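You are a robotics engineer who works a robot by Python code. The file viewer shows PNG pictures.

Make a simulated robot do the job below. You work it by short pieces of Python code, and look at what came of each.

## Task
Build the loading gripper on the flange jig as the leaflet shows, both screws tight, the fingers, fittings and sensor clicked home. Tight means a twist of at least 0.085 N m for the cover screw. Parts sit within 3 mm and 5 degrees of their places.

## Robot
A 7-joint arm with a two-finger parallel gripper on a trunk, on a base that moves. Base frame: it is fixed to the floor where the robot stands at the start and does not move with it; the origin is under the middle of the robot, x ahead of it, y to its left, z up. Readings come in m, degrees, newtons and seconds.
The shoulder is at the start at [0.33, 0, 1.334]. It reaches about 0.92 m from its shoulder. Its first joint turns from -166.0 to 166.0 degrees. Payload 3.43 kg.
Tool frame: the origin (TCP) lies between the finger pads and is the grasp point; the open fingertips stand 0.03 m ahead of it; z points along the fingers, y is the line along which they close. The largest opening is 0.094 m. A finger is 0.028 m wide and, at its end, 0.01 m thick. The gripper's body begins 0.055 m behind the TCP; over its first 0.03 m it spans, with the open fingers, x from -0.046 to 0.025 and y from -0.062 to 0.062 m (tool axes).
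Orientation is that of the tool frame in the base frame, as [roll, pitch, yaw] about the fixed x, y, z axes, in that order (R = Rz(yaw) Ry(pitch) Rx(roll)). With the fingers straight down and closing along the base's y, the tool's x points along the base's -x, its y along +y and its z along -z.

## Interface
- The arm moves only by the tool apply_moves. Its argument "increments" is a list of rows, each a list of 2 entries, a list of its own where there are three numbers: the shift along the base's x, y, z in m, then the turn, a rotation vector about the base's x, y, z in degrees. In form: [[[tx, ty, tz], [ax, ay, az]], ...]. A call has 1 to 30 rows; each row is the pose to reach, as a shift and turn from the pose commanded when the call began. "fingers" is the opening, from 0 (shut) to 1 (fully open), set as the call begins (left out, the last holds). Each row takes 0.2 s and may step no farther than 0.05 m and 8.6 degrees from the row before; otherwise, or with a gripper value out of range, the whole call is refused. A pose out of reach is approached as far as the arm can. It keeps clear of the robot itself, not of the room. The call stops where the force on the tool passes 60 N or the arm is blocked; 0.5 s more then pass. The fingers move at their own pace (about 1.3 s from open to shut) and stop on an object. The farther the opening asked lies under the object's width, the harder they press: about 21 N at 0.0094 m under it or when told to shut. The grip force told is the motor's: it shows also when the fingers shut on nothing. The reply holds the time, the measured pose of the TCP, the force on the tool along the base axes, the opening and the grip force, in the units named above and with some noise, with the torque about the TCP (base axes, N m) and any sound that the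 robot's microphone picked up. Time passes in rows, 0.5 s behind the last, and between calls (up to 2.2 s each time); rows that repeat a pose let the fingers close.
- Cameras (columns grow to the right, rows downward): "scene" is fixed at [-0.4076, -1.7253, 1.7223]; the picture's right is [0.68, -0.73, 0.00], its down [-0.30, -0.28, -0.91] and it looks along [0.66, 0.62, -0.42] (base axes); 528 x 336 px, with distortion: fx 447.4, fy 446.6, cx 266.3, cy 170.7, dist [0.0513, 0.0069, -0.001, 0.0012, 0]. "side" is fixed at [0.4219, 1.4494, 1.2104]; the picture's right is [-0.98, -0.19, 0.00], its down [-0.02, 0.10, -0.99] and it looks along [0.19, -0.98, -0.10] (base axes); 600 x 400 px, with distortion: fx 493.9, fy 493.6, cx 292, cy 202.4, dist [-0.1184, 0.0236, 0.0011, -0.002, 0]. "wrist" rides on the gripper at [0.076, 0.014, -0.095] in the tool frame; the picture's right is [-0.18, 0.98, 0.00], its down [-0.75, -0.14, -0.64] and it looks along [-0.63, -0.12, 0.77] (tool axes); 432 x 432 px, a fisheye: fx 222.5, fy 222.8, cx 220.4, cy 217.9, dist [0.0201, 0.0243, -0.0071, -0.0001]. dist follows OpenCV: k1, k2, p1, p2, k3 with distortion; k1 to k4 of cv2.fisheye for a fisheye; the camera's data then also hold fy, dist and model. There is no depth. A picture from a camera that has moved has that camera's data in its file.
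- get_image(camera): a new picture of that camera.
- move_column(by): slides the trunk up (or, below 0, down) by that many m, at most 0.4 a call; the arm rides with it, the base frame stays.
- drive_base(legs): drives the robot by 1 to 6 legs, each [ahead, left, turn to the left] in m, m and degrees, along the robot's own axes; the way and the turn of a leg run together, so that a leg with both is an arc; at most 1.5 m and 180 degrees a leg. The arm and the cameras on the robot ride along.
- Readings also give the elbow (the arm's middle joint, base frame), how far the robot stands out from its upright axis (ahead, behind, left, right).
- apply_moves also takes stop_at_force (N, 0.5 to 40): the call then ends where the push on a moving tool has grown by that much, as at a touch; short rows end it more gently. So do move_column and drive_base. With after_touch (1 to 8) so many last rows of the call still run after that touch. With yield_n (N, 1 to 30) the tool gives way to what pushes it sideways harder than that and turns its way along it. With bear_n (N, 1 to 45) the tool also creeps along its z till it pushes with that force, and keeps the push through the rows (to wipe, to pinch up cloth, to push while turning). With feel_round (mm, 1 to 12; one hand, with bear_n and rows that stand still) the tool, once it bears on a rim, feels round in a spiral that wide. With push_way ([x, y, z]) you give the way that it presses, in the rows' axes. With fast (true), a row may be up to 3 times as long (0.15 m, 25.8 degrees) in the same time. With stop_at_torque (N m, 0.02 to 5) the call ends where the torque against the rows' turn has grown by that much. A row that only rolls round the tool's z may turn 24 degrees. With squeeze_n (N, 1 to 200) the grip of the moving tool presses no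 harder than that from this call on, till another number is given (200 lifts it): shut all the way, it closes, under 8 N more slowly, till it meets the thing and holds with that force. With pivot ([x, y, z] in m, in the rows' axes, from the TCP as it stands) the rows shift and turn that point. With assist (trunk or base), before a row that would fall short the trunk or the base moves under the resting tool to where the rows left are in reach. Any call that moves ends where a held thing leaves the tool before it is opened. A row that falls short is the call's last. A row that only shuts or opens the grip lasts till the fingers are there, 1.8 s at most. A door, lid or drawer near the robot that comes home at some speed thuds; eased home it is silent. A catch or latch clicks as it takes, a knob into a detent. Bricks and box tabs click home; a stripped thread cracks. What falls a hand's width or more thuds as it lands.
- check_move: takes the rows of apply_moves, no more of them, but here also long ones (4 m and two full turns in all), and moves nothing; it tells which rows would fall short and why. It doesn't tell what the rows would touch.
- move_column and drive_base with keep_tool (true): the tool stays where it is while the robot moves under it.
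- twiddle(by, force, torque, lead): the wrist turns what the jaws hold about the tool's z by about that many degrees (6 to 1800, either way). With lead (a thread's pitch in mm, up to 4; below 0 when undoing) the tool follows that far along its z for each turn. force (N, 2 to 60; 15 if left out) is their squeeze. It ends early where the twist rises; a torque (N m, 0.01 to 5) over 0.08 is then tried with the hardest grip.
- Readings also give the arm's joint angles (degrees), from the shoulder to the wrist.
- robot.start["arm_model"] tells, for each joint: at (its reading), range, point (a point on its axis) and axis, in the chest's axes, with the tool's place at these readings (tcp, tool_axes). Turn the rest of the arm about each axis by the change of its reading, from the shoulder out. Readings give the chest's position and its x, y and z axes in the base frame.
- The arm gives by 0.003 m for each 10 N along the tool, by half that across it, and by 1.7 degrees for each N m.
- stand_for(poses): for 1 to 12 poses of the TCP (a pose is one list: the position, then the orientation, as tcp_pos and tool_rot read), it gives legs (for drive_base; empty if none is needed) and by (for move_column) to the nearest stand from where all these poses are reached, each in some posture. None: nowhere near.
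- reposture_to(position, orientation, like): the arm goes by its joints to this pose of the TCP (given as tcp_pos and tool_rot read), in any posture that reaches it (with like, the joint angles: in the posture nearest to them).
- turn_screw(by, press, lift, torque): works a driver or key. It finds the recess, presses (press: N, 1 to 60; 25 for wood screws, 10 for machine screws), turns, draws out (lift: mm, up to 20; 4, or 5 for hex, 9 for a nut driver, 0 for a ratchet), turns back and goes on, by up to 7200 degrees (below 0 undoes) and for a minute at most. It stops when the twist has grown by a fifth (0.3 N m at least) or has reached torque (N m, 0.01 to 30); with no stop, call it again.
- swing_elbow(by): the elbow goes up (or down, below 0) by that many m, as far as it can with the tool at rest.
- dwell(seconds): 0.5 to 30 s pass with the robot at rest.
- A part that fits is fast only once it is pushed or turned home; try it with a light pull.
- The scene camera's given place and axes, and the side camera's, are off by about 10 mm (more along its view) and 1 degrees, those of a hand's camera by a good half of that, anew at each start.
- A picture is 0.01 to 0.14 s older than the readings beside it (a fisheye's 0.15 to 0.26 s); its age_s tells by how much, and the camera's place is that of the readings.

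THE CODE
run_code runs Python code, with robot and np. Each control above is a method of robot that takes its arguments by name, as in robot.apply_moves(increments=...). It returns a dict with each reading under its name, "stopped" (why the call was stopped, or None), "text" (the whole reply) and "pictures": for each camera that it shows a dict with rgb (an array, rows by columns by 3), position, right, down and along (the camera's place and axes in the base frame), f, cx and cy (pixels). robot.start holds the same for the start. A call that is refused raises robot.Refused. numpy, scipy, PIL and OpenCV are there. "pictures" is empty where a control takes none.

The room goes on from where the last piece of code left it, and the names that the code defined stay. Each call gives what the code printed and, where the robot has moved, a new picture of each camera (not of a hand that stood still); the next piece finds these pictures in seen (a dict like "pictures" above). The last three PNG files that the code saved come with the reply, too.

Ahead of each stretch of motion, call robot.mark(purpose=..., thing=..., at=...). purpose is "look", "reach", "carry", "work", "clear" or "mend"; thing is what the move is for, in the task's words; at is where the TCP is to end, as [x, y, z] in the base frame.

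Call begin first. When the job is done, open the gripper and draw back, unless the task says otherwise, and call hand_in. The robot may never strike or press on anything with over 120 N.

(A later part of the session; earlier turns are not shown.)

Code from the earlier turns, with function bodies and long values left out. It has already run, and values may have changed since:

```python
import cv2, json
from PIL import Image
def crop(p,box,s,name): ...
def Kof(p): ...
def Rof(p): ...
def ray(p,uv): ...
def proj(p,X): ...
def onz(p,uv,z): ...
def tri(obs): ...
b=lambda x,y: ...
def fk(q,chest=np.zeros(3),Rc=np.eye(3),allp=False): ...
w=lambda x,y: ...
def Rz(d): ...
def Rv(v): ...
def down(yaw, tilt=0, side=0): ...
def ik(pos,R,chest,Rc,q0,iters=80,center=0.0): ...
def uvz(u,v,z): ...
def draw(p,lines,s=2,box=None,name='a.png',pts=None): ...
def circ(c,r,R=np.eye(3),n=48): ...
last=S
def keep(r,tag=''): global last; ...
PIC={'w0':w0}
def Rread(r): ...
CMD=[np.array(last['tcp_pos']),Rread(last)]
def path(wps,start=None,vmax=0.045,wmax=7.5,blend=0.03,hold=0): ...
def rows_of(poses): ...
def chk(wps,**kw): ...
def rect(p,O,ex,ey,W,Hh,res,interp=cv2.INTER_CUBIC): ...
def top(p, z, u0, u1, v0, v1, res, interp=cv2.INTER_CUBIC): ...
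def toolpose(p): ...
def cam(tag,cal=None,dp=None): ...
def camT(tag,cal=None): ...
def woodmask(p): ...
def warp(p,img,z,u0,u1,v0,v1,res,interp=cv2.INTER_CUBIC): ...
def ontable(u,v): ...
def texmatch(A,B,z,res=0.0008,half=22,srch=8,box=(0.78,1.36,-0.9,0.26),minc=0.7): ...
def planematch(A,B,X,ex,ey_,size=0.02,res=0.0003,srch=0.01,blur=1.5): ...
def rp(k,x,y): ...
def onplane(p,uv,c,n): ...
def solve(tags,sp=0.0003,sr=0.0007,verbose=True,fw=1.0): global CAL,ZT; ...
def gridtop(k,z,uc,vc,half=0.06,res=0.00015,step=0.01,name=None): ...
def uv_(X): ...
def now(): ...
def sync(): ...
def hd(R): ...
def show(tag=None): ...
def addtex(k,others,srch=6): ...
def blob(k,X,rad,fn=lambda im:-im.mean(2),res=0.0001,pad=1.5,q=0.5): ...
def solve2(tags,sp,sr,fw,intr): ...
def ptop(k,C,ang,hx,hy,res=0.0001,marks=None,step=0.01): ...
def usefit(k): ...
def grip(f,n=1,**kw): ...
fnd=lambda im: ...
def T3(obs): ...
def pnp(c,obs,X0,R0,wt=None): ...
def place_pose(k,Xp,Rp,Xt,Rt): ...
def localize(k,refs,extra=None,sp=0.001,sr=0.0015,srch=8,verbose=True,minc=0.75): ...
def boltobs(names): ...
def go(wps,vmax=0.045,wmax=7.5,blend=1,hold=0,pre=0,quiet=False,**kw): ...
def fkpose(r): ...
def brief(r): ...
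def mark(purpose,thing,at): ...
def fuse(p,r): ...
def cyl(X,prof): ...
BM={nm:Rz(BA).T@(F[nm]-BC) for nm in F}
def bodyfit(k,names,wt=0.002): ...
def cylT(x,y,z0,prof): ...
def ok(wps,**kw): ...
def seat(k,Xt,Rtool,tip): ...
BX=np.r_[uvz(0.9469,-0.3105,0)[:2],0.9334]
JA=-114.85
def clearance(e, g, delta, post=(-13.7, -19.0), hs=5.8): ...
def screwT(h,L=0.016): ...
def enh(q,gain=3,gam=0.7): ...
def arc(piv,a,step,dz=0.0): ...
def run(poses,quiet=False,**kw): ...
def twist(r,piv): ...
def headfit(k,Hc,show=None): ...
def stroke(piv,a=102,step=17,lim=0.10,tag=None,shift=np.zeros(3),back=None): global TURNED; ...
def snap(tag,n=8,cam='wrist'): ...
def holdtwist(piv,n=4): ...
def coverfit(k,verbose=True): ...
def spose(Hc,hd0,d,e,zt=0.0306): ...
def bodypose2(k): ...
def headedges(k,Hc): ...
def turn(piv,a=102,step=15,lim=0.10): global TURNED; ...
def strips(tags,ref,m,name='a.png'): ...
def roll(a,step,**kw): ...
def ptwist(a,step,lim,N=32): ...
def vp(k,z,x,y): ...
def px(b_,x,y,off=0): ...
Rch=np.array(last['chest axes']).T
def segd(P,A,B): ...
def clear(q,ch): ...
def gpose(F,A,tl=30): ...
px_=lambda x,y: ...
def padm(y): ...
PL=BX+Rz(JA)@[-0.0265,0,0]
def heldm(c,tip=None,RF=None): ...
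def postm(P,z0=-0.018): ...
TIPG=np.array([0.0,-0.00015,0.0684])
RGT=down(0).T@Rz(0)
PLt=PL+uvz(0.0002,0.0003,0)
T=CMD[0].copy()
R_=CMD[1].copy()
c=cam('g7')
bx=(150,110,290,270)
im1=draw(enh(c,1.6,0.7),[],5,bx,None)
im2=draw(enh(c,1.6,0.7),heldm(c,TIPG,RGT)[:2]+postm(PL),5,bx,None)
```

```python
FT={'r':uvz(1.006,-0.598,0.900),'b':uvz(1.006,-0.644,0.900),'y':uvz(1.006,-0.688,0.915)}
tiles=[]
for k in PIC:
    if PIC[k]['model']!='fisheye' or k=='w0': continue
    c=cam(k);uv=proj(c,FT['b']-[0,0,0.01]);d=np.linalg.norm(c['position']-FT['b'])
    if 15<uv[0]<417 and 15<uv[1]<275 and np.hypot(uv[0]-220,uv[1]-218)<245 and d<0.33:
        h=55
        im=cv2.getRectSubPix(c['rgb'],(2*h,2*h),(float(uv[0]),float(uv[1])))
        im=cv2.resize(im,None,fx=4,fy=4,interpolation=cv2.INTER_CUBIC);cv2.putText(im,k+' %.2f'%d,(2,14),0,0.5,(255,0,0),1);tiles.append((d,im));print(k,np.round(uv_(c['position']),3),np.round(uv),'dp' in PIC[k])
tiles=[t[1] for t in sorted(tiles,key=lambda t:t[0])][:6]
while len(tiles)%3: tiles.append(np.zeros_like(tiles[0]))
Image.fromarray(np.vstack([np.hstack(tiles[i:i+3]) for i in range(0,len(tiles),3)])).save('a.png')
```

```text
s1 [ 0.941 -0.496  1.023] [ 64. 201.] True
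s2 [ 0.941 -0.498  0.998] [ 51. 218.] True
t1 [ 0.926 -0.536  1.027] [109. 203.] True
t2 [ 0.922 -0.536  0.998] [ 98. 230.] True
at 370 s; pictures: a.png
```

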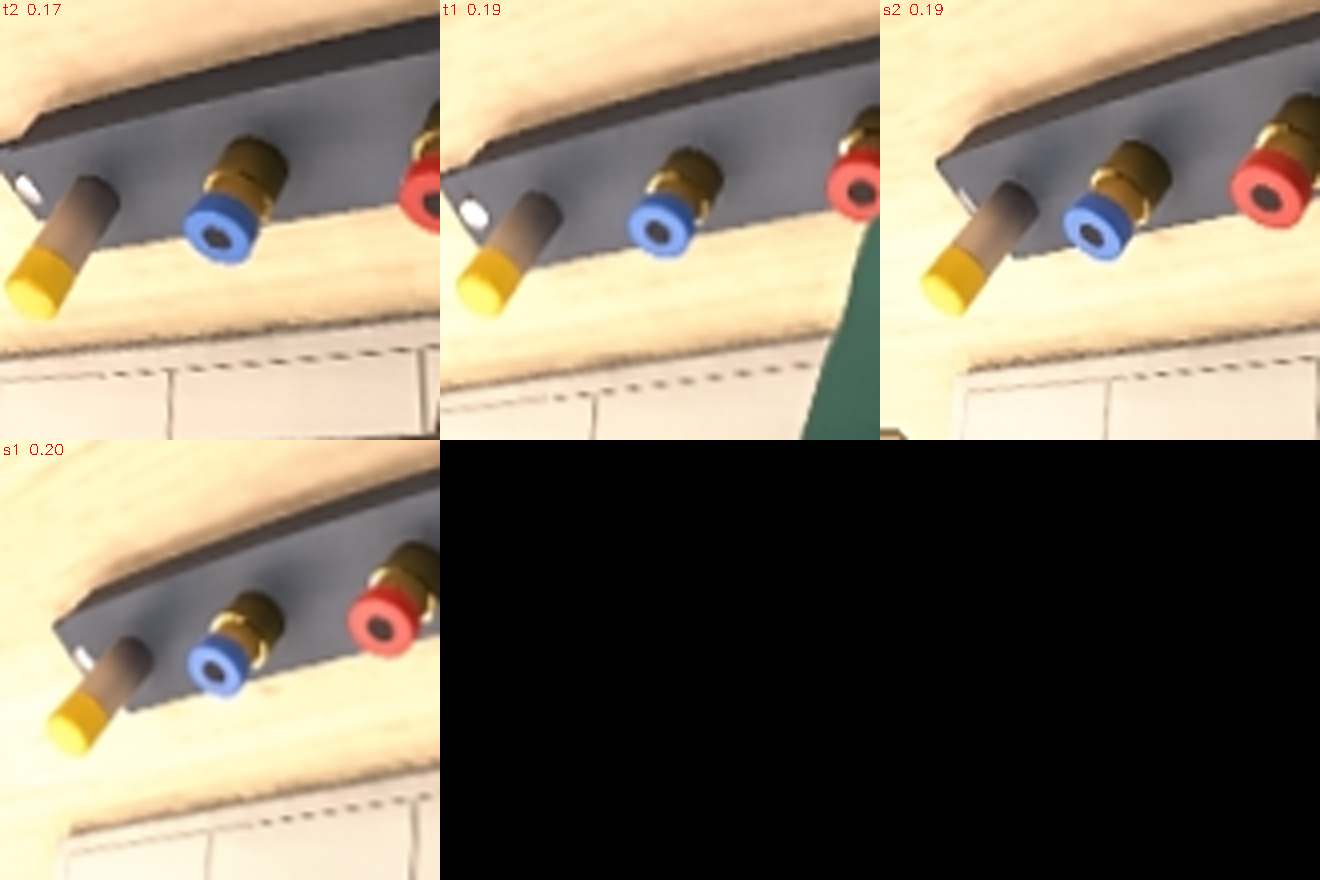

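```python
def tile2px(k,x,y):
    uv=proj(cam(k),uvz(1.006,-0.644,0.890));return uv+(np.array([x,y])+0.5)/4-0.5-54.5
guess={'b':{'t2':(218,237),'t1':(218,231),'s2':(211,234),'s1':(214,231)},'r':{'t1':(422,192),'s2':(388,197),'s1':(380,188)},'y':{'t2':(31,297),'t1':(40,296),'s2':(65,294),'s1':(71,295)}}
for n_ in guess:
    X,e=tri([(cam(k),tile2px(k,*v_)) for k,v_ in guess[n_].items()]);print(n_,np.round(uv_(X)*1000,1),e);FT[n_]=X
for n_ in 'rb':
    for it in range(2):
        obs=[(cam(k),blob(k,FT[n_],0.003,lambda im:-im.max(2),pad=1.7)[0]) for k in ('s1','s2','t1','t2','j1') if not(k=='t2' and n_=='r')]
        X,e=tri(obs);FT[n_]=X
    print(n_,np.round(uv_(X)*1000,1),e)
def sidev(k,X,z0,z1,hw=0.015,res=0.0001,rs=()):
    c=cam(k) if isinstance(k,str) else k
    d=X-c['position'];d[2]=0;d/=np.linalg.norm(d);ex=np.array([d[1],-d[0],0])
    im=rect(c,np.r_[X[:2],z1]-ex*hw,ex,np.array([0,0,-1.]),2*hw,z1-z0,res).copy()
    for z in np.arange(np.ceil(z0*200)/200,z1,0.005):
        y=int((z1-z)/res);cv2.line(im,(0,y),(15,y),(255,0,0),1);cv2.putText(im,'%.0f'%(z*1000),(17,y+4),0,0.35,(255,0,0),1)
    for r_ in rs:
        for s_ in(-1,1): x=int(round((hw+s_*r_)/res));cv2.line(im,(x,0),(x,im.shape[0]),(0,255,0),1)
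    return im
Image.fromarray(np.hstack([sidev('s2',FT['r'],0.86,0.93,rs=(0.007,)),sidev('s2',FT['b'],0.86,0.93,rs=(0.007,)),sidev('t2',FT['b'],0.86,0.93,rs=(0.007,)),sidev('t2',FT['y'],0.86,0.93,rs=(0.005,))])).save('a.png')
Image.fromarray(np.hstack([sidev(k,FT['r'],0.86,0.93,rs=(0.007,)) for k in ('f6','f8','f10')])).save('b.png')
```

```text
b [1005.3 -641.2  895.8] [array([-0.1, -0.1]), array([0.1, 0.1]), array([0.1, 0.1]), array([-0.1, -0.1])]
r [1006.2 -596.3  894.8] [array([-0.1, -0. ]), array([-0.1,  0.1]), array([ 0.2, -0.1])]
y [1006.7 -689.4  903.6] [array([ 0.4, -0.1]), array([-0.1, -0.1]), array([0.3, 0.1]), array([-0.5,  0. ])]
r [1005.9 -596.   895.6] [array([-0.1, -0.1]), array([0. , 0.2]), array([0. , 0.1]), array([ 0. , -0.1])]
b [1005.7 -641.8  895.6] [array([-0.2,  0. ]), array([0. , 0.2]), array([-0. ,  0.1]), array([0.1, 0. ]), array([ 0.1, -0.2])]
at 370 s; pictures: a.png, b.png
```

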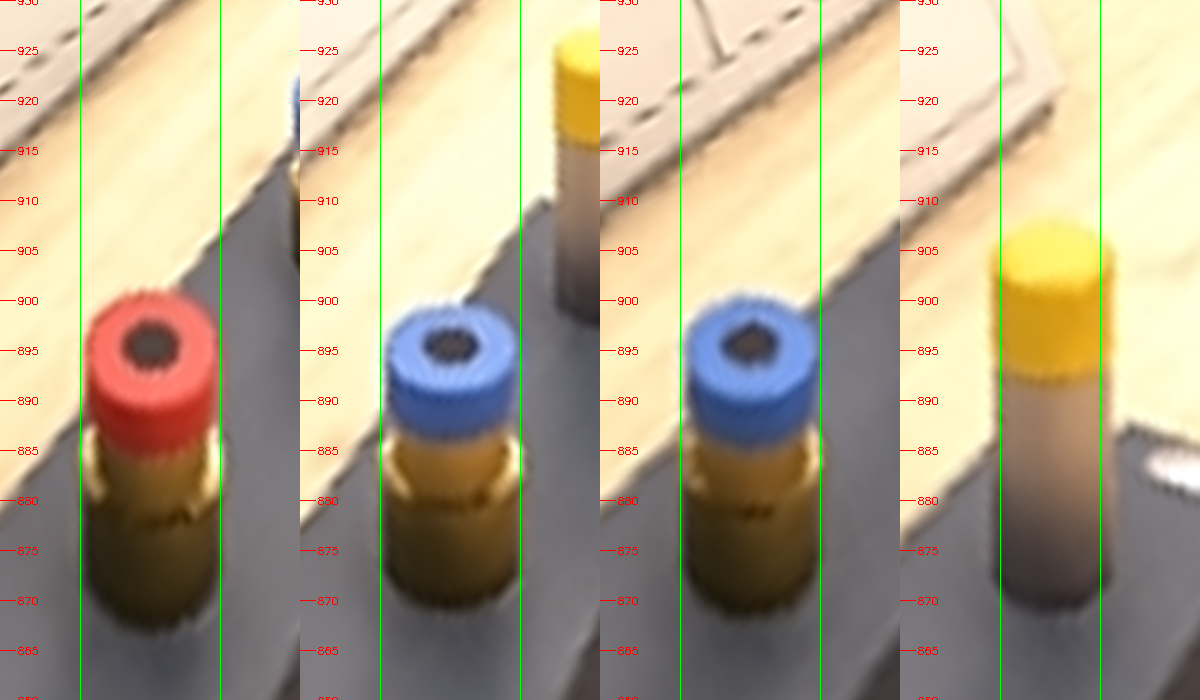

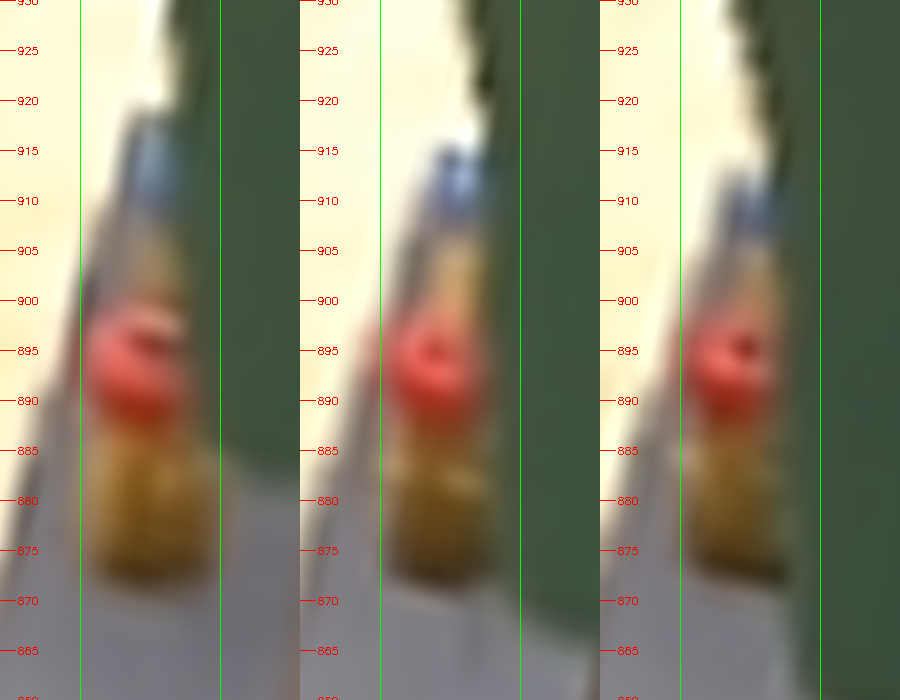

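```python
T=CMD[0].copy()
mark('work','try the finger with a light pull',T+[0,0,0.002])
r=go([(T+[0,0,0.004],CMD[1].copy(),0.0008)],stop_at_force=4,hold=2)
snap('g8');localize('g8',['jb3','ja4','c3','g3'],sp=0.0008,sr=0.002)
c=cam('g8');print('base',np.round(uv_(c['t']+c['R']@TIPG-PLt)*1000,2))
print(last['chest position'],last['trunk travel left (down, up)'])
```

```text
t 370.9 uvz [ 947.7 -282.4 1007.2] fk [ 947.7 -283.3 1007.3] rot [179.9, 0.1, 65.2] F [ 0.4 -0.1 -1.7] T [-0.01  0.   -0.01] gap 0.0217 grip 21.2 elbow [0.98 0.05 1.2 ]
    joint angles: [-45.8, 77.4, 96.5, 136.6, -76.7, -94.6, -0.3]
    joints allow a turn about the tool's z of: [170.0, -180.0]
    stopped in row 4: the force on the tool changed by as much as was asked; the commanded pose now lies on the row's line, as far along as the tool got
g8 n [130, 72, 100, 146] 0 rms 0.4 dp [0.05 0.18 0.03] [-0.19 -0.58  0.66] sd mm [0.03 0.03 0.01] 
   tool [ 947.68 -283.66 1008.16] hd -114.82 lean u,v [-0.23 -0.17]
base [ -0.02  -0.16 -17.24]
[0.5612, -0.4633, 1.2785] [-0.475, 0.135]
at 371 s; pictures: scene, wrist, side
```

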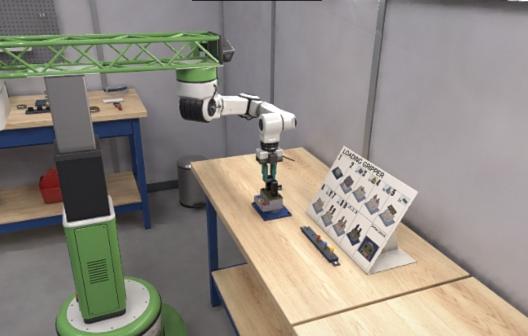

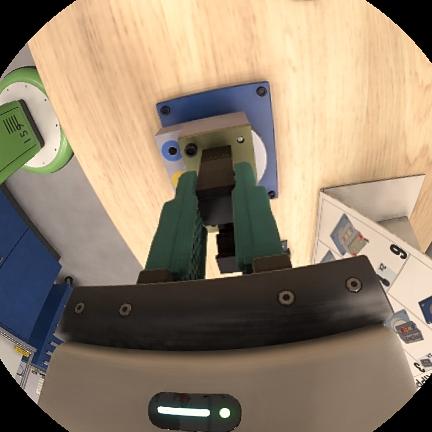

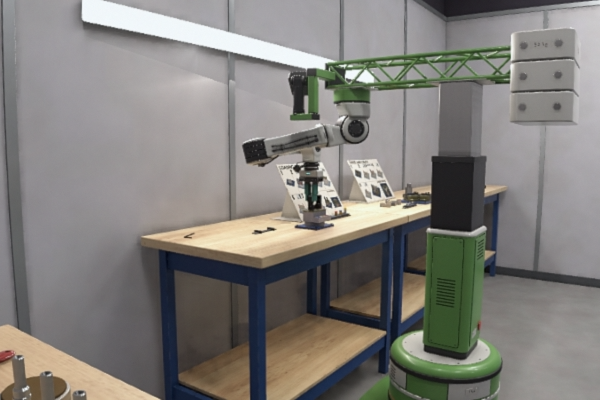

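```python
usefit('g8')
mark('clear','finger on the left post',CMD[0]+[0,0,0.06])
grip(0.40)
r=robot.move_column(by=0.06);keep(r);brief(r);print(r['chest position'])
CMD[0],CMD[1]=CMD[0]+[0,0,0.06],CMD[1]
HF=JA+90;RF_=down(HF)
def gfit(top,depth): return top+RF_@[0.004,0,0]+[0,0,0.030-depth]
GR=gfit(FT['r'],0.011);Hv=GR+[0,0,0.032]
wps=[(uvz(0.965,-0.385,1.066),down(-92)),(uvz(0.995,-0.53,1.02),down(-45)),(Hv+[0,0,0.015],RF_),(Hv,RF_,0.015)]
q=np.array(last['joint angles']);ch=np.array(last['chest position'])
for P,R in path(wps):
    q,e,el=ik(P,R,ch,Rch,q);print(np.round(uv_(P),3),np.round(q),round(e,4),np.round(uv_(el),2),min(v_[0] for v_ in clear(q,ch).values()))
if ok(wps) and abs(uv_(r['tcp_pos'])[2]-CMD[0][2])<0.005:
    mark('reach','red fitting',GR)
    r=go(wps,fingers=0.30)
    snap('r1');localize('r1',['s1','t1','t2','j1'],sp=0.0008,sr=0.002)
    crop(PIC['r1'],(0,0,432,432),2,'a.png')
```

```text
t 371.6 uvz [ 948.1 -282.4 1006.8] fk [ 948.5 -283.2 1007. ] rot [180.0, 0.2, 65.2] F [0.1 0.2 0. ] T [ 0.   -0.01  0.02] gap 0.0376 grip 0.1 elbow [0.98 0.04 1.2 ]
    mean force: [0.03, 0.08, -0.4]
    joint angles: [-45.8, 77.4, 96.5, 136.5, -76.6, -94.6, -0.2]
    joints allow a turn about the tool's z of: [170.0, -180.0]
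t 373.0 uvz [ 947.  -281.9 1067.6] fk [ 946.4 -280.5 1068. ] rot [-179.9, 0.2, 65.2] F [-0.1 -0.4 -0.5] T [0.01 0.   0.01] gap 0.0376 grip 0.0 elbow [0.98 0.05 1.26]
    joint angles: [-45.8, 77.5, 96.3, 136.6, -76.9, -94.7, -0.3]
[0.5607, -0.4603, 1.338]
[ 0.95  -0.295  1.068] [-43.  77.  96. 135. -77. -95.  -4.] 0.0 [0.99 0.03 1.25] 180
[ 0.955 -0.324  1.067] [-37.  75.  94. 132. -77. -97. -13.] 0.0 [1.01 0.   1.24] 167
[ 0.96  -0.356  1.067] [-31.  74.  92. 128. -76. -98. -22.] 0.0 [ 1.03 -0.03  1.24] 156
[ 0.965 -0.385  1.064] [-26.  73.  91. 124. -75. -99. -31.] 0.0 [ 1.04 -0.07  1.23] 148
[ 0.97  -0.409  1.058] [-22.  72.  90. 121. -74. -99. -38.] 0.0 [ 1.04 -0.09  1.22] 142
[ 0.975 -0.432  1.051] [-18.  71.  90. 117. -73. -99. -45.] 0.0 [ 1.04 -0.11  1.22] 136
[ 0.979 -0.454  1.044] [-15.  69.  89. 113. -71. -99. -52.] 0.0 [ 1.05 -0.13  1.21] 131
[ 0.984 -0.476  1.037] [-11.  68.  88. 110. -70. -99. -58.] 0.0 [ 1.05 -0.15  1.2 ] 126
[ 0.988 -0.498  1.03 ] [ -8.  67.  87. 105. -69. -99. -64.] 0.0 [ 1.05 -0.17  1.2 ] 121
[ 0.993 -0.521  1.022] [ -4.  66.  85. 101. -67. -99. -70.] 0.0 [ 1.04 -0.2   1.19] 117
[ 0.996 -0.544  1.008] [ -1.  65.  84.  96. -65. -98. -76.] 0.0 [ 1.04 -0.22  1.18] 110
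[ 0.999 -0.567  0.987] [  3.  63.  84.  91. -63. -96. -81.] 0.0 [ 1.03 -0.24  1.17] 101
[ 1.001 -0.588  0.967] [  6.  62.  83.  85. -61. -94. -86.] 0.0 [ 1.02 -0.26  1.17] 92
[ 1.002 -0.596  0.952] [  8.  61.  83.  83. -60. -93. -87.] 0.0 [ 1.02 -0.27  1.16] 84
[ 1.002 -0.596  0.947] [  8.  60.  83.  82. -60. -92. -87.] 0.0 [ 1.02 -0.27  1.16] 81
t 376.3 uvz [1002.1 -595.6  946.7] fk [1002.9 -596.1  946.9] rot [179.9, 0.0, 154.9] F [ 0.1  0.2 -0.1] T [0.01 0.   0.  ] gap 0.0281 grip 0.1 elbow [ 1.02 -0.27  1.15]
    joint angles: [7.4, 59.7, 82.5, 82.8, -58.9, -92.9, -86.5]
    joints allow a turn about the tool's z of: [260.0, -110.0]
r1 n [27, 46, 53, 17] 0 rms 0.55 dp [0.13 0.09 0.01] [0.15 0.63 0.11] sd mm [0.09 0.1  0.09] 
   tool [1002.34 -595.2   946.87] hd -25.07 lean u,v [-0.08  0.2 ]
at 376 s; pictures: scene, wrist, side, a.png
```

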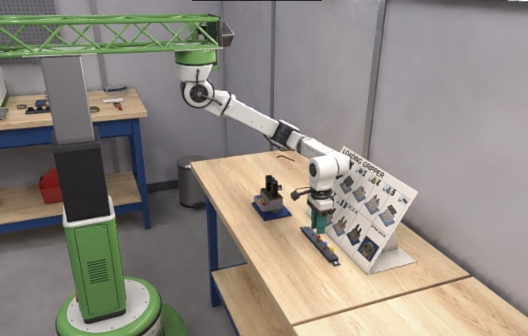

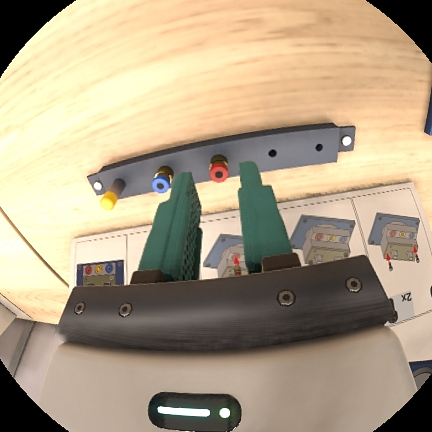

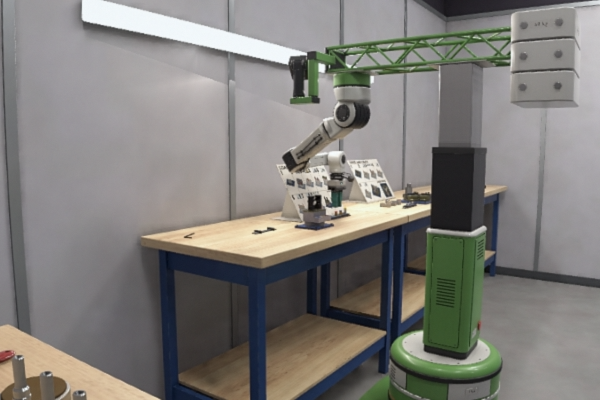

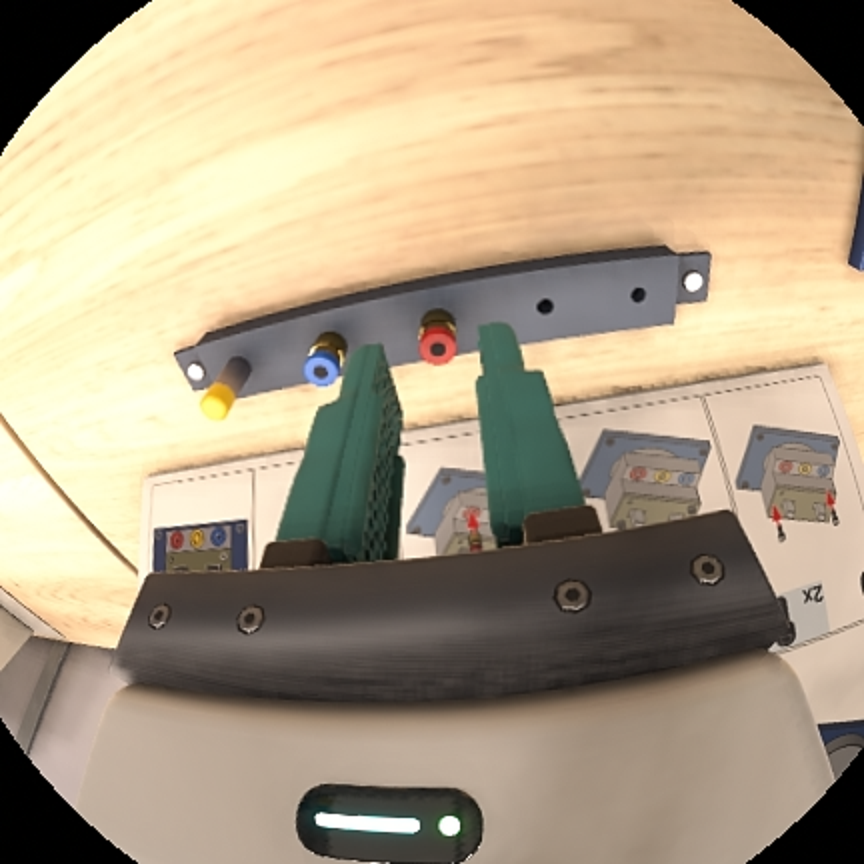

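```python
for n_ in 'rb':
    for it in range(2):
        obs=[(cam(k),blob(k,FT[n_],0.003,lambda im:-im.max(2),pad=1.7)[0]) for k in ('s1','s2','t1','t2','j1','r1') if not(k=='t2' and n_=='r')]
        X,e=tri(obs);FT[n_]=X
    print(n_,np.round(uv_(X)*1000,1),e)
def fitm(T,R=np.eye(3),stem=0.0):
    L=[circ(T-R[:,2]*d_,r_,R) for d_,r_ in ((0,0.0066),(0.005,0.0066),(0.012,0.007),(0.022,0.007))]
    if stem: L.append(circ(T-R[:,2]*(0.022+stem),0.0036,R))
    return L
def senm(T,R=np.eye(3),stem=0.0):
    L=[circ(T-R[:,2]*d_,r_,R) for d_,r_ in ((0,0.006),(0.008,0.006),(0.0305,0.006))]
    if stem: L.append(circ(T-R[:,2]*(0.0305+stem),0.0036,R))
    return L
c=cam('r1');draw(c,fitm(FT['r'])+fitm(FT['b'])+senm(FT['y']),8,(90,140,250,220),'a.png')
usefit('r1')
GR=gfit(FT['r'],0.011);print(np.round(uv_(GR-CMD[0])*1000,2))
wps=[(GR,RF_,0.012)]
if ok(wps) and np.linalg.norm((GR-CMD[0])[:2])<0.003:
    r=go(wps)
    snap('r2');localize('r2',['s1','t1','t2','r1'],sp=0.0008,sr=0.002)
    c=cam('r2');print('top in tool',np.round(c['R'].T@(FT['r']-c['t'])*1000,2))
    draw(c,fitm(FT['r']),8,(160,150,280,250),'b.png')
```

```text
r [1005.9 -596.   895.6] [array([-0.1, -0.1]), array([0. , 0.1]), array([0., 0.]), array([ 0. , -0.1]), array([0. , 0.1])]
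b [1005.7 -641.7  895.6] [array([-0.2,  0. ]), array([0. , 0.2]), array([-0. ,  0.1]), array([0.1, 0. ]), array([ 0.1, -0.2]), array([-0.,  0.])]
[ -0.43  -0.73 -32.25]
t 377.6 uvz [1001.4 -595.9  915.2] fk [1000.8 -596.5  915.5] rot [179.9, 0.0, 154.9] F [0.2 0.1 0.1] T [-0.03 -0.    0.  ] gap 0.0281 grip 0.2 elbow [ 1.01 -0.26  1.15]
    joint angles: [7.7, 57.7, 84.4, 79.8, -57.3, -89.4, -85.2]
    joints allow a turn about the tool's z of: [260.0, -120.0]
r2 n [17, 29, 37, 42] 0 rms 0.44 dp [-0.05 -0.   -0.05] [1.51 0.35 0.75] sd mm [0.05 0.06 0.05] 
   tool [1002.49 -595.37  915.76] hd -25.16 lean u,v [0.02 0.1 ]
top in tool [-3.42 -0.59 20.14]
at 378 s; pictures: scene, wrist, side, a.png, b.png
```

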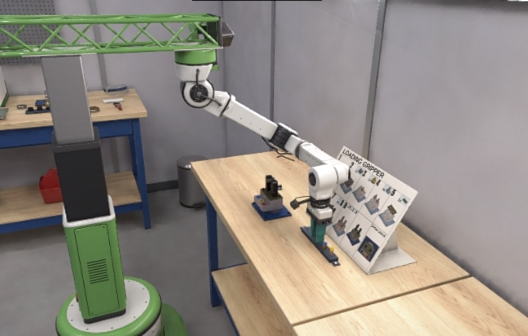

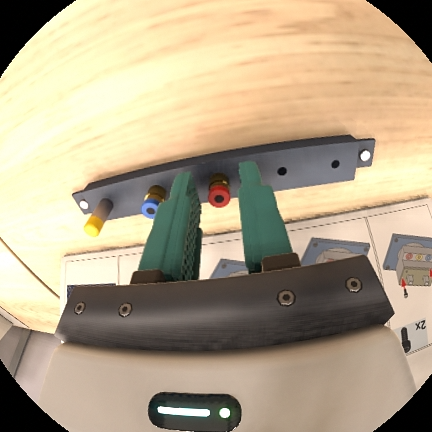

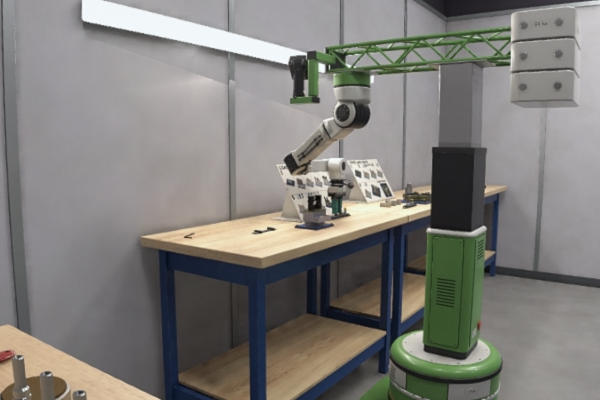

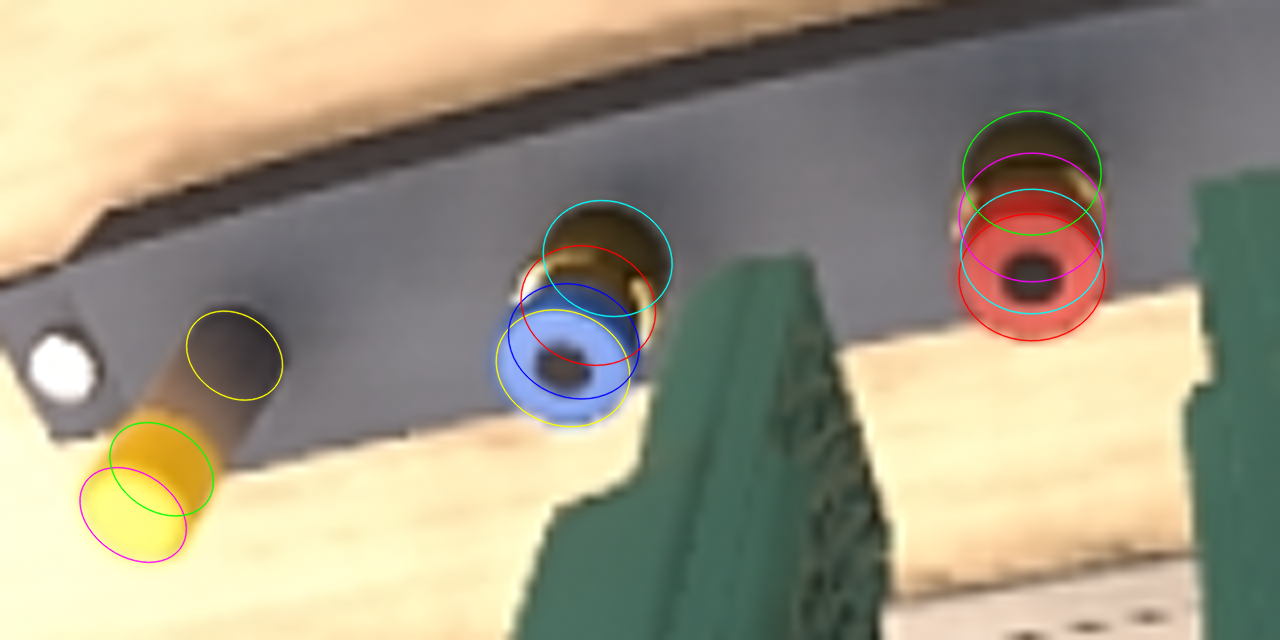

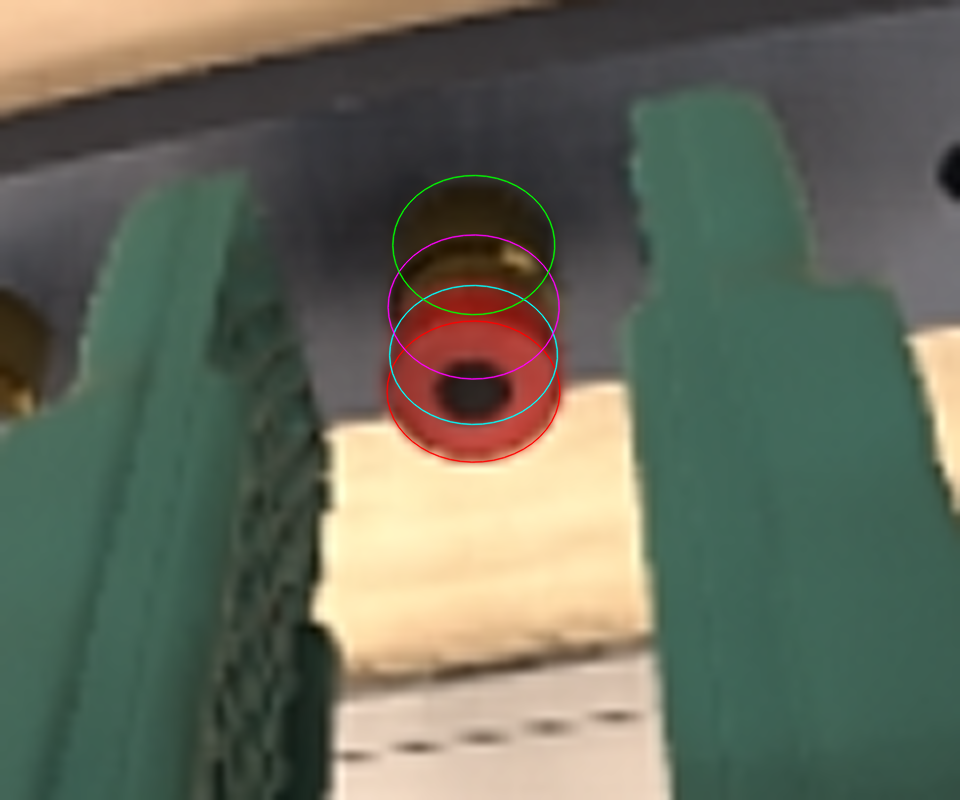

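```python
usefit('r2')
T=CMD[0]+CMD[1]@[0.0004,-0.0004,0.0008]
r=run([(T,CMD[1].copy())]*5,fingers=0.0)
snap('r3');localize('r3',['s1','t1','t2','r1','r2'],sp=0.0008,sr=0.002)
c=cam('r3')
def topin(k,Xg):
    c=cam(k);X=blob(k,Xg,0.003,lambda im:-im.max(2),pad=1.7)[1];return X
X=topin('r3',FT['r']);TOPR=c['R'].T@(X-c['t']);print('moved',np.round(uv_(X-FT['r'])*1000,2),'top in tool',np.round(TOPR*1000,2))
draw(c,fitm(X),8,(160,150,280,250),'b.png')
```

```text
t 379.4 uvz [1001.3 -596.8  913.7] fk [ 999.6 -597.7  915.2] rot [179.9, 0.0, 155.5] F [ 0.2 -0.4  0.3] T [-0.   -0.04 -0.03] gap 0.0121 grip 21.0 elbow [ 1.01 -0.27  1.15]
    mean force: [0.28, -0.24, 0.15]
    joint angles: [7.9, 57.6, 84.3, 79.8, -57.1, -89.4, -85.7]
    joints allow a turn about the tool's z of: [260.0, -120.0]
r3 n [18, 30, 38, 43, 43] 0 rms 0.5 dp [-0.08 -0.02 -0.  ] [ 0.9   1.1  -0.59] sd mm [0.04 0.04 0.04] 
   tool [1000.86 -595.95  913.68] hd -24.66 lean u,v [0.08 0.07]
moved [-0.46 -0.87  0.  ] top in tool [-4.57 -0.88 18.07]
at 379 s; pictures: scene, wrist, side, b.png
```

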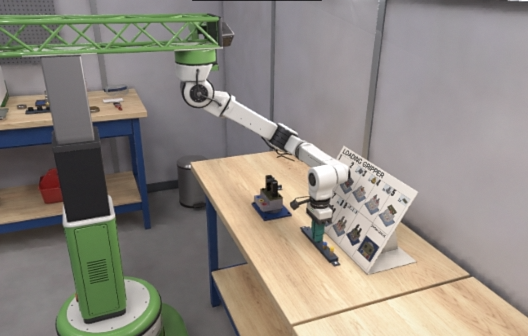

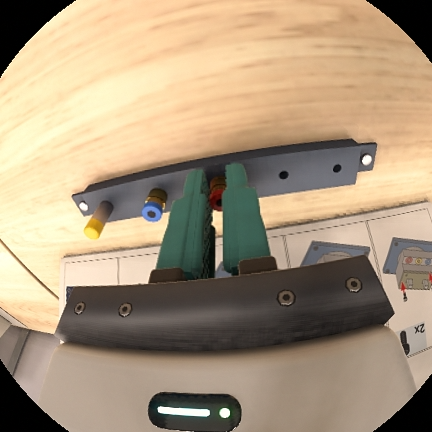

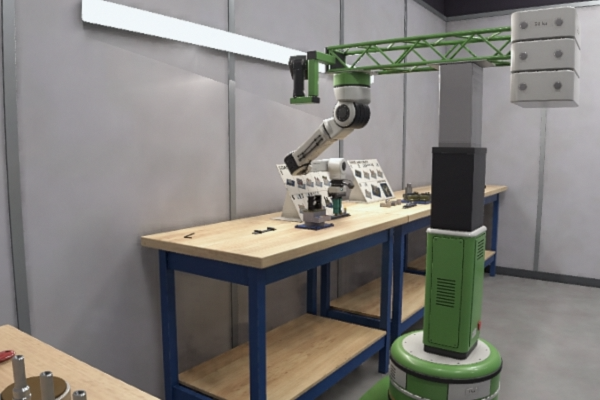

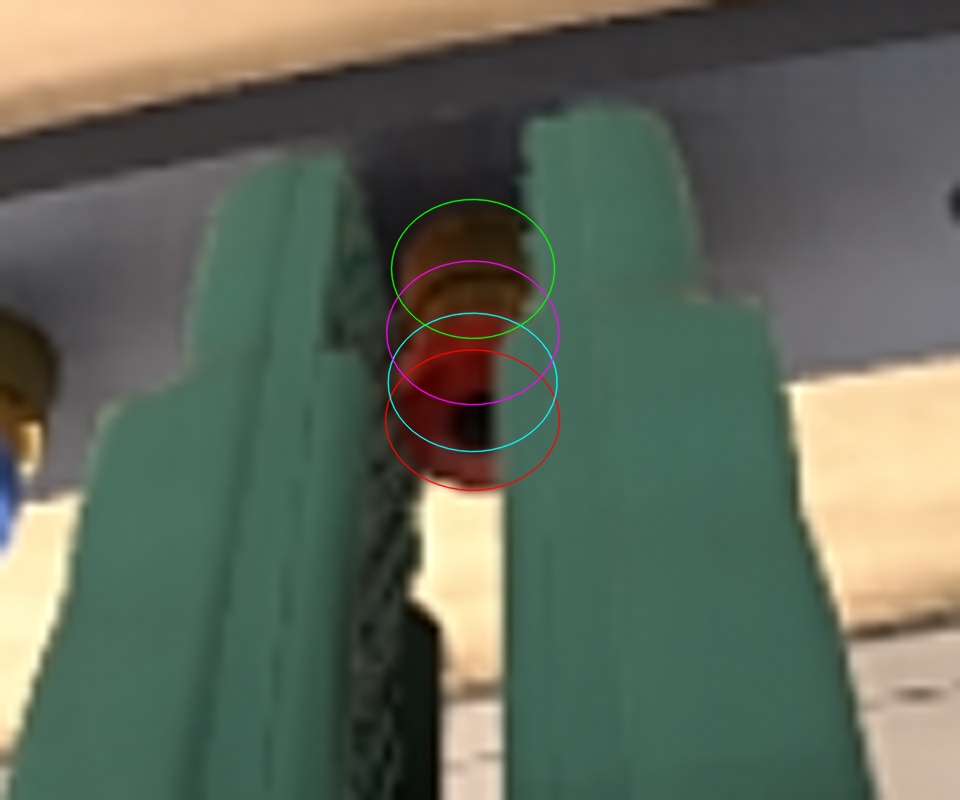

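```python
usefit('r3');c=cam('r3')
TOPR=c['R'].T@(FT['r']-c['t']);TOPR[1]=-0.0001;print(TOPR)
PORT={n_:BX+Rz(JA)@BM['p'+n_] for n_ in 'ryb'};print({n_:np.round(uv_(PORT[n_])*1000,1) for n_ in PORT})
SH=TOPR+[0,0,0.022]
Hv=PORT['r']+[0,0,0.020]-RF_@SH
wps=[(CMD[0]+[0,0,0.018],CMD[1].copy(),0.008),(CMD[0]+[0,0,0.04],CMD[1].copy(),0.025),(uvz(0.935,-0.49,0.985),RF_),(Hv+uvz(-0.003,-0.045,0.010),RF_),(Hv,RF_,0.018)]
if ok(wps):
    mark('carry','red fitting into the red port',Hv-[0,0,0.02])
    r=go(wps)
    snap('r4');localize('r4',['p3','p6','s3','t3'],sp=0.001,sr=0.002)
    c=cam('r4');print('shoulder',np.round(uv_(c['t']+c['R']@SH-PORT['r'])*1000,2))
    bx=(170,120,330,250)
    Rup=c['R']@np.diag([1,-1,-1.])
    im1=draw(enh(c,1.5,0.7),[],6,bx,None);im2=draw(enh(c,1.5,0.7),fitm(c['t']+c['R']@TOPR,Rup,0.010)+[circ(PORT[n_],0.004) for n_ in PORT],6,bx,None)
    Image.fromarray(im1).save('a.png');Image.fromarray(im2).save('b.png')
```

```text
[-0.005  -0.0001  0.0181]
{'r': array([ 905. , -342.1,  913.5]), 'y': array([ 905.3, -310.5,  913.9]), 'b': array([ 905.4, -278.7,  913.7])}
t 382.3 uvz [ 900.1 -342.5  972.6] fk [ 899.5 -342.4  973.2] rot [-179.9, -0.3, 154.9] F [ 1.2  0.2 -0.3] T [-0.03 -0.01 -0.01] gap 0.0121 grip 20.6 elbow [ 0.99 -0.02  1.16]
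    joint angles: [-36.2, 63.5, 107.9, 133.3, -59.2, -95.9, -98.7]
    joints allow a turn about the tool's z of: [310.0, -90.0]
r4 n [117, 114, 62, 108] 0 rms 0.51 dp [-0.14  0.06  0.  ] [-0.54 -1.76  1.85] sd mm [0.01 0.05 0.02] 
   tool [ 899.73 -344.25  974.65] hd -25.11 lean u,v [-0.24 -0.26]
shoulder [-0.39 -2.53 21.1 ]
at 382 s; pictures: scene, wrist, side, a.png, b.png
```

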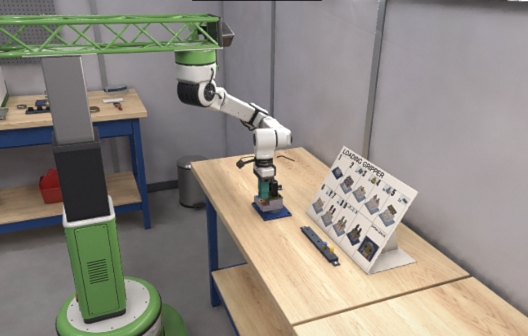

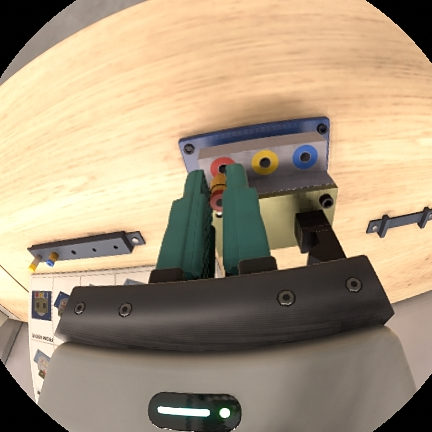

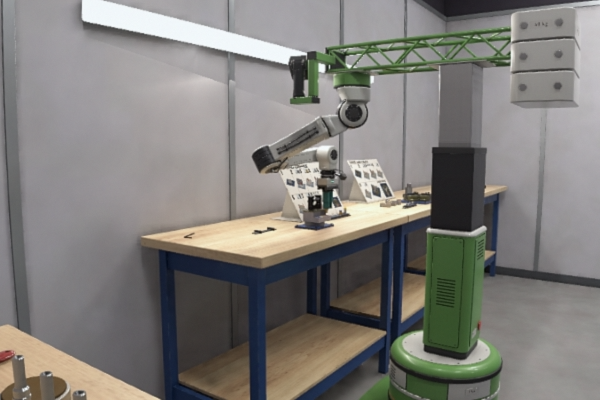

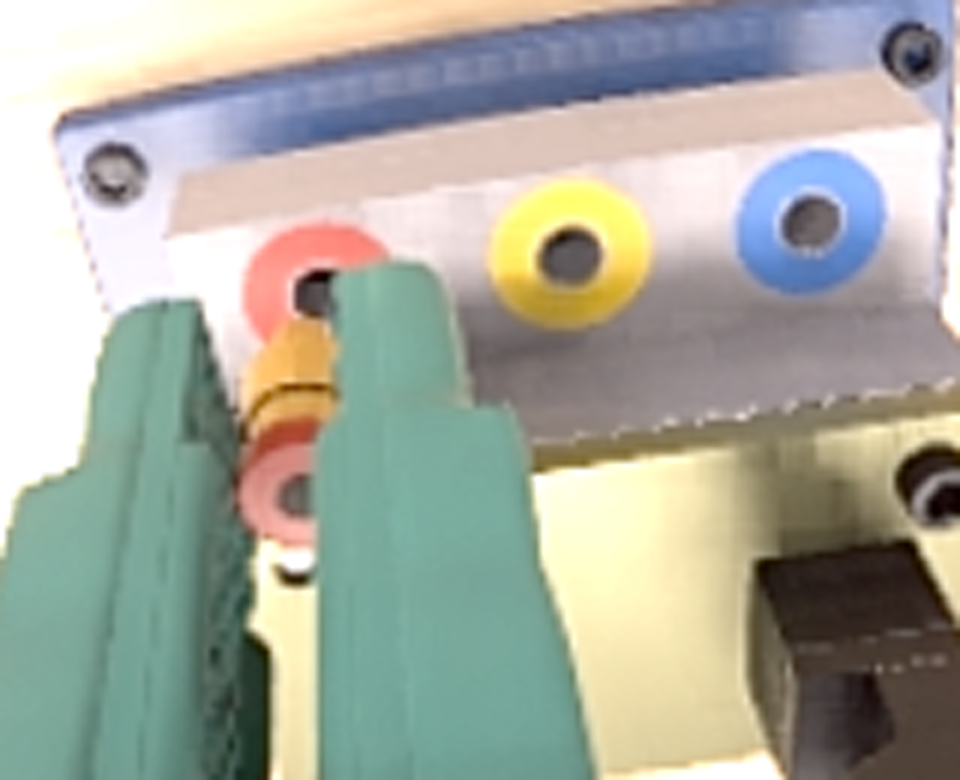

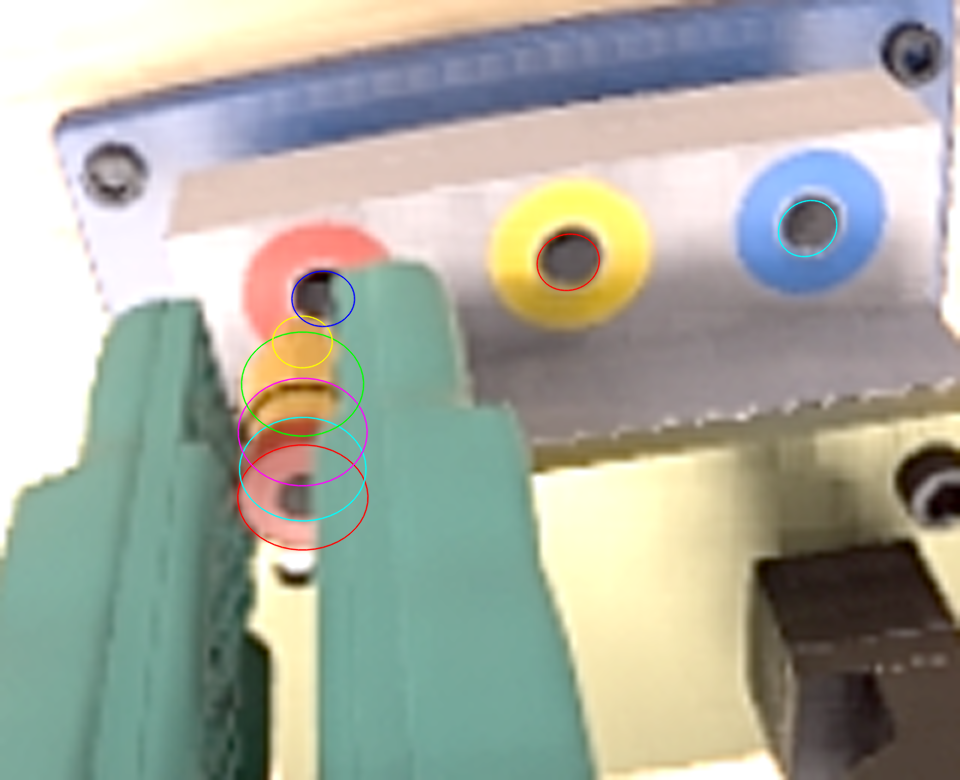

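```python
sat=lambda im:im.max(2)-im.min(2)
def holec(k,X): return blob(k,X,0.004,lambda im:-im.max(2),pad=1.45,q=0.5)
for n_,ks in (('b',('r4','f8','f9','f10','g3','g4','g6','g8','t14')),('y',('r4','f6','f8','f10','g3','t14')),('r',('f6','f8','f10','t14'))):
    obs=[]
    for k in ks:
        uv,X,r_=holec(k,PORT[n_]);obs.append((cam(k),uv));print(n_,k,np.round(uv_(X-PORT[n_])*1000,2),round(r_*1000,2))
    X,e=tri(obs);print('  tri',np.round(uv_(X)*1000,2),np.round(uv_(X-PORT[n_])*1000,2))
for n_ in 'yb':
    uv,X,r_=blob('r4',PORT[n_],0.0102,sat,pad=1.25);print(n_,'ring',np.round(uv_(X-PORT[n_])*1000,2),r_)
ims=[ptop('r4',PORT[n_],HF-90,0.013,0.013,0.00006,[(0,0,0.004),(0,0,0.0104)],0.005) for n_ in 'byr']
Image.fromarray(np.hstack(ims)).save('a.png')
Image.fromarray(np.hstack([sidev(enh(camT(k),1.5,0.7) if 0 else enh(cam(k),1.5,0.7),cam(k)['t']+cam(k)['R']@TOPR,cam(k)['t'][2]-0.075,cam(k)['t'][2],0.012,0.00008,rs=(0.0036,0.007)) for k in ('r3','r4')])).save('b.png')
```

```text
b r4 [-0.57  0.44  0.  ] 4.01
b f8 [0.2 0.7 0. ] 4.03
b f9 [0.13 0.8  0.  ] 4.04
b f10 [0.13 0.71 0.  ] 4.01
b g3 [0.22 0.5  0.  ] 3.9
b g4 [0.31 0.57 0.  ] 3.79
b g6 [0.26 0.55 0.  ] 3.88
b g8 [0.31 0.59 0.  ] 3.95
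b t14 [-0.17  0.66  0.  ] 3.98
  tri [ 905.31 -278.31  913.03] [-0.05  0.41 -0.65]
y r4 [-0.41  0.27  0.  ] 4.28
y f6 [0.29 0.9  0.  ] 4.13
y f8 [0.25 0.97 0.  ] 4.13
y f10 [0.12 0.99 0.  ] 4.11
y g3 [ 0.04 -0.01  0.  ] 4.01
y t14 [-0.11  0.75  0.  ] 4.09
  tri [ 905.16 -310.21  913.22] [-0.09  0.29 -0.71]
r f6 [0.24 0.37 0.  ] 3.88
r f8 [0.08 0.44 0.  ] 3.95
r f10 [0.19 0.61 0.  ] 3.81
r t14 [0.01 0.4  0.  ] 3.92
  tri [ 904.98 -341.94  913.05] [ 0.01  0.11 -0.41]
y ring [-1.62  0.6   0.  ] 0.009828726639698485
b ring [-1.03  0.53  0.  ] 0.009881535340509572
at 382 s; pictures: a.png, b.png
```

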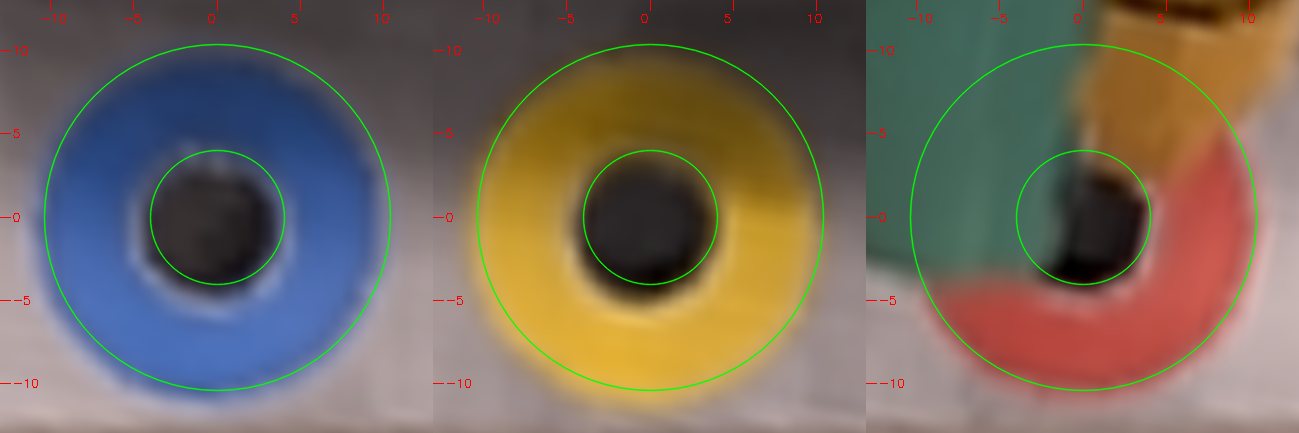

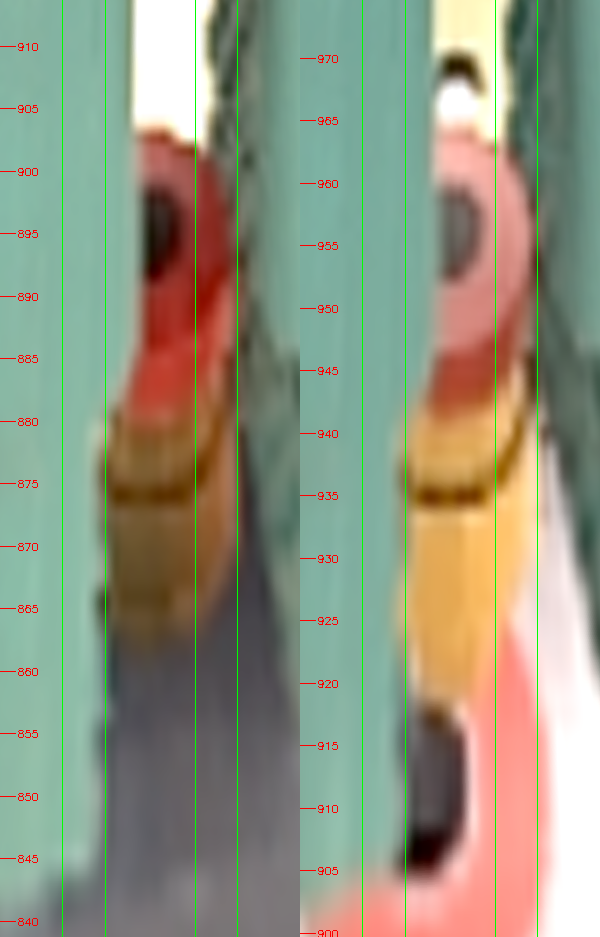

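```python
PORT={'r':uvz(0.90498,-0.3419,0.9131),'y':uvz(0.90516,-0.3102,0.9132),'b':uvz(0.9053,-0.2783,0.9131)}
c=cam('r4');Rup=c['R']@np.diag([1,-1,-1.]);Tp=c['t']+c['R']@TOPR
bx=(204,158,236,216)
g_=dict(c);a_=c['rgb'].astype(float);g_['rgb']=np.repeat(np.clip((a_[...,1]-a_[...,2])*3+60,0,255)[...,None],3,2).astype(np.uint8)
L=fitm(Tp,Rup,0.010)
Image.fromarray(np.hstack([draw(c,[],14,bx,None),draw(c,L,14,bx,None),draw(g_,[L[3],L[4]],14,bx,None)])).save('a.png')
```

```text
at 382 s; pictures: a.png
```

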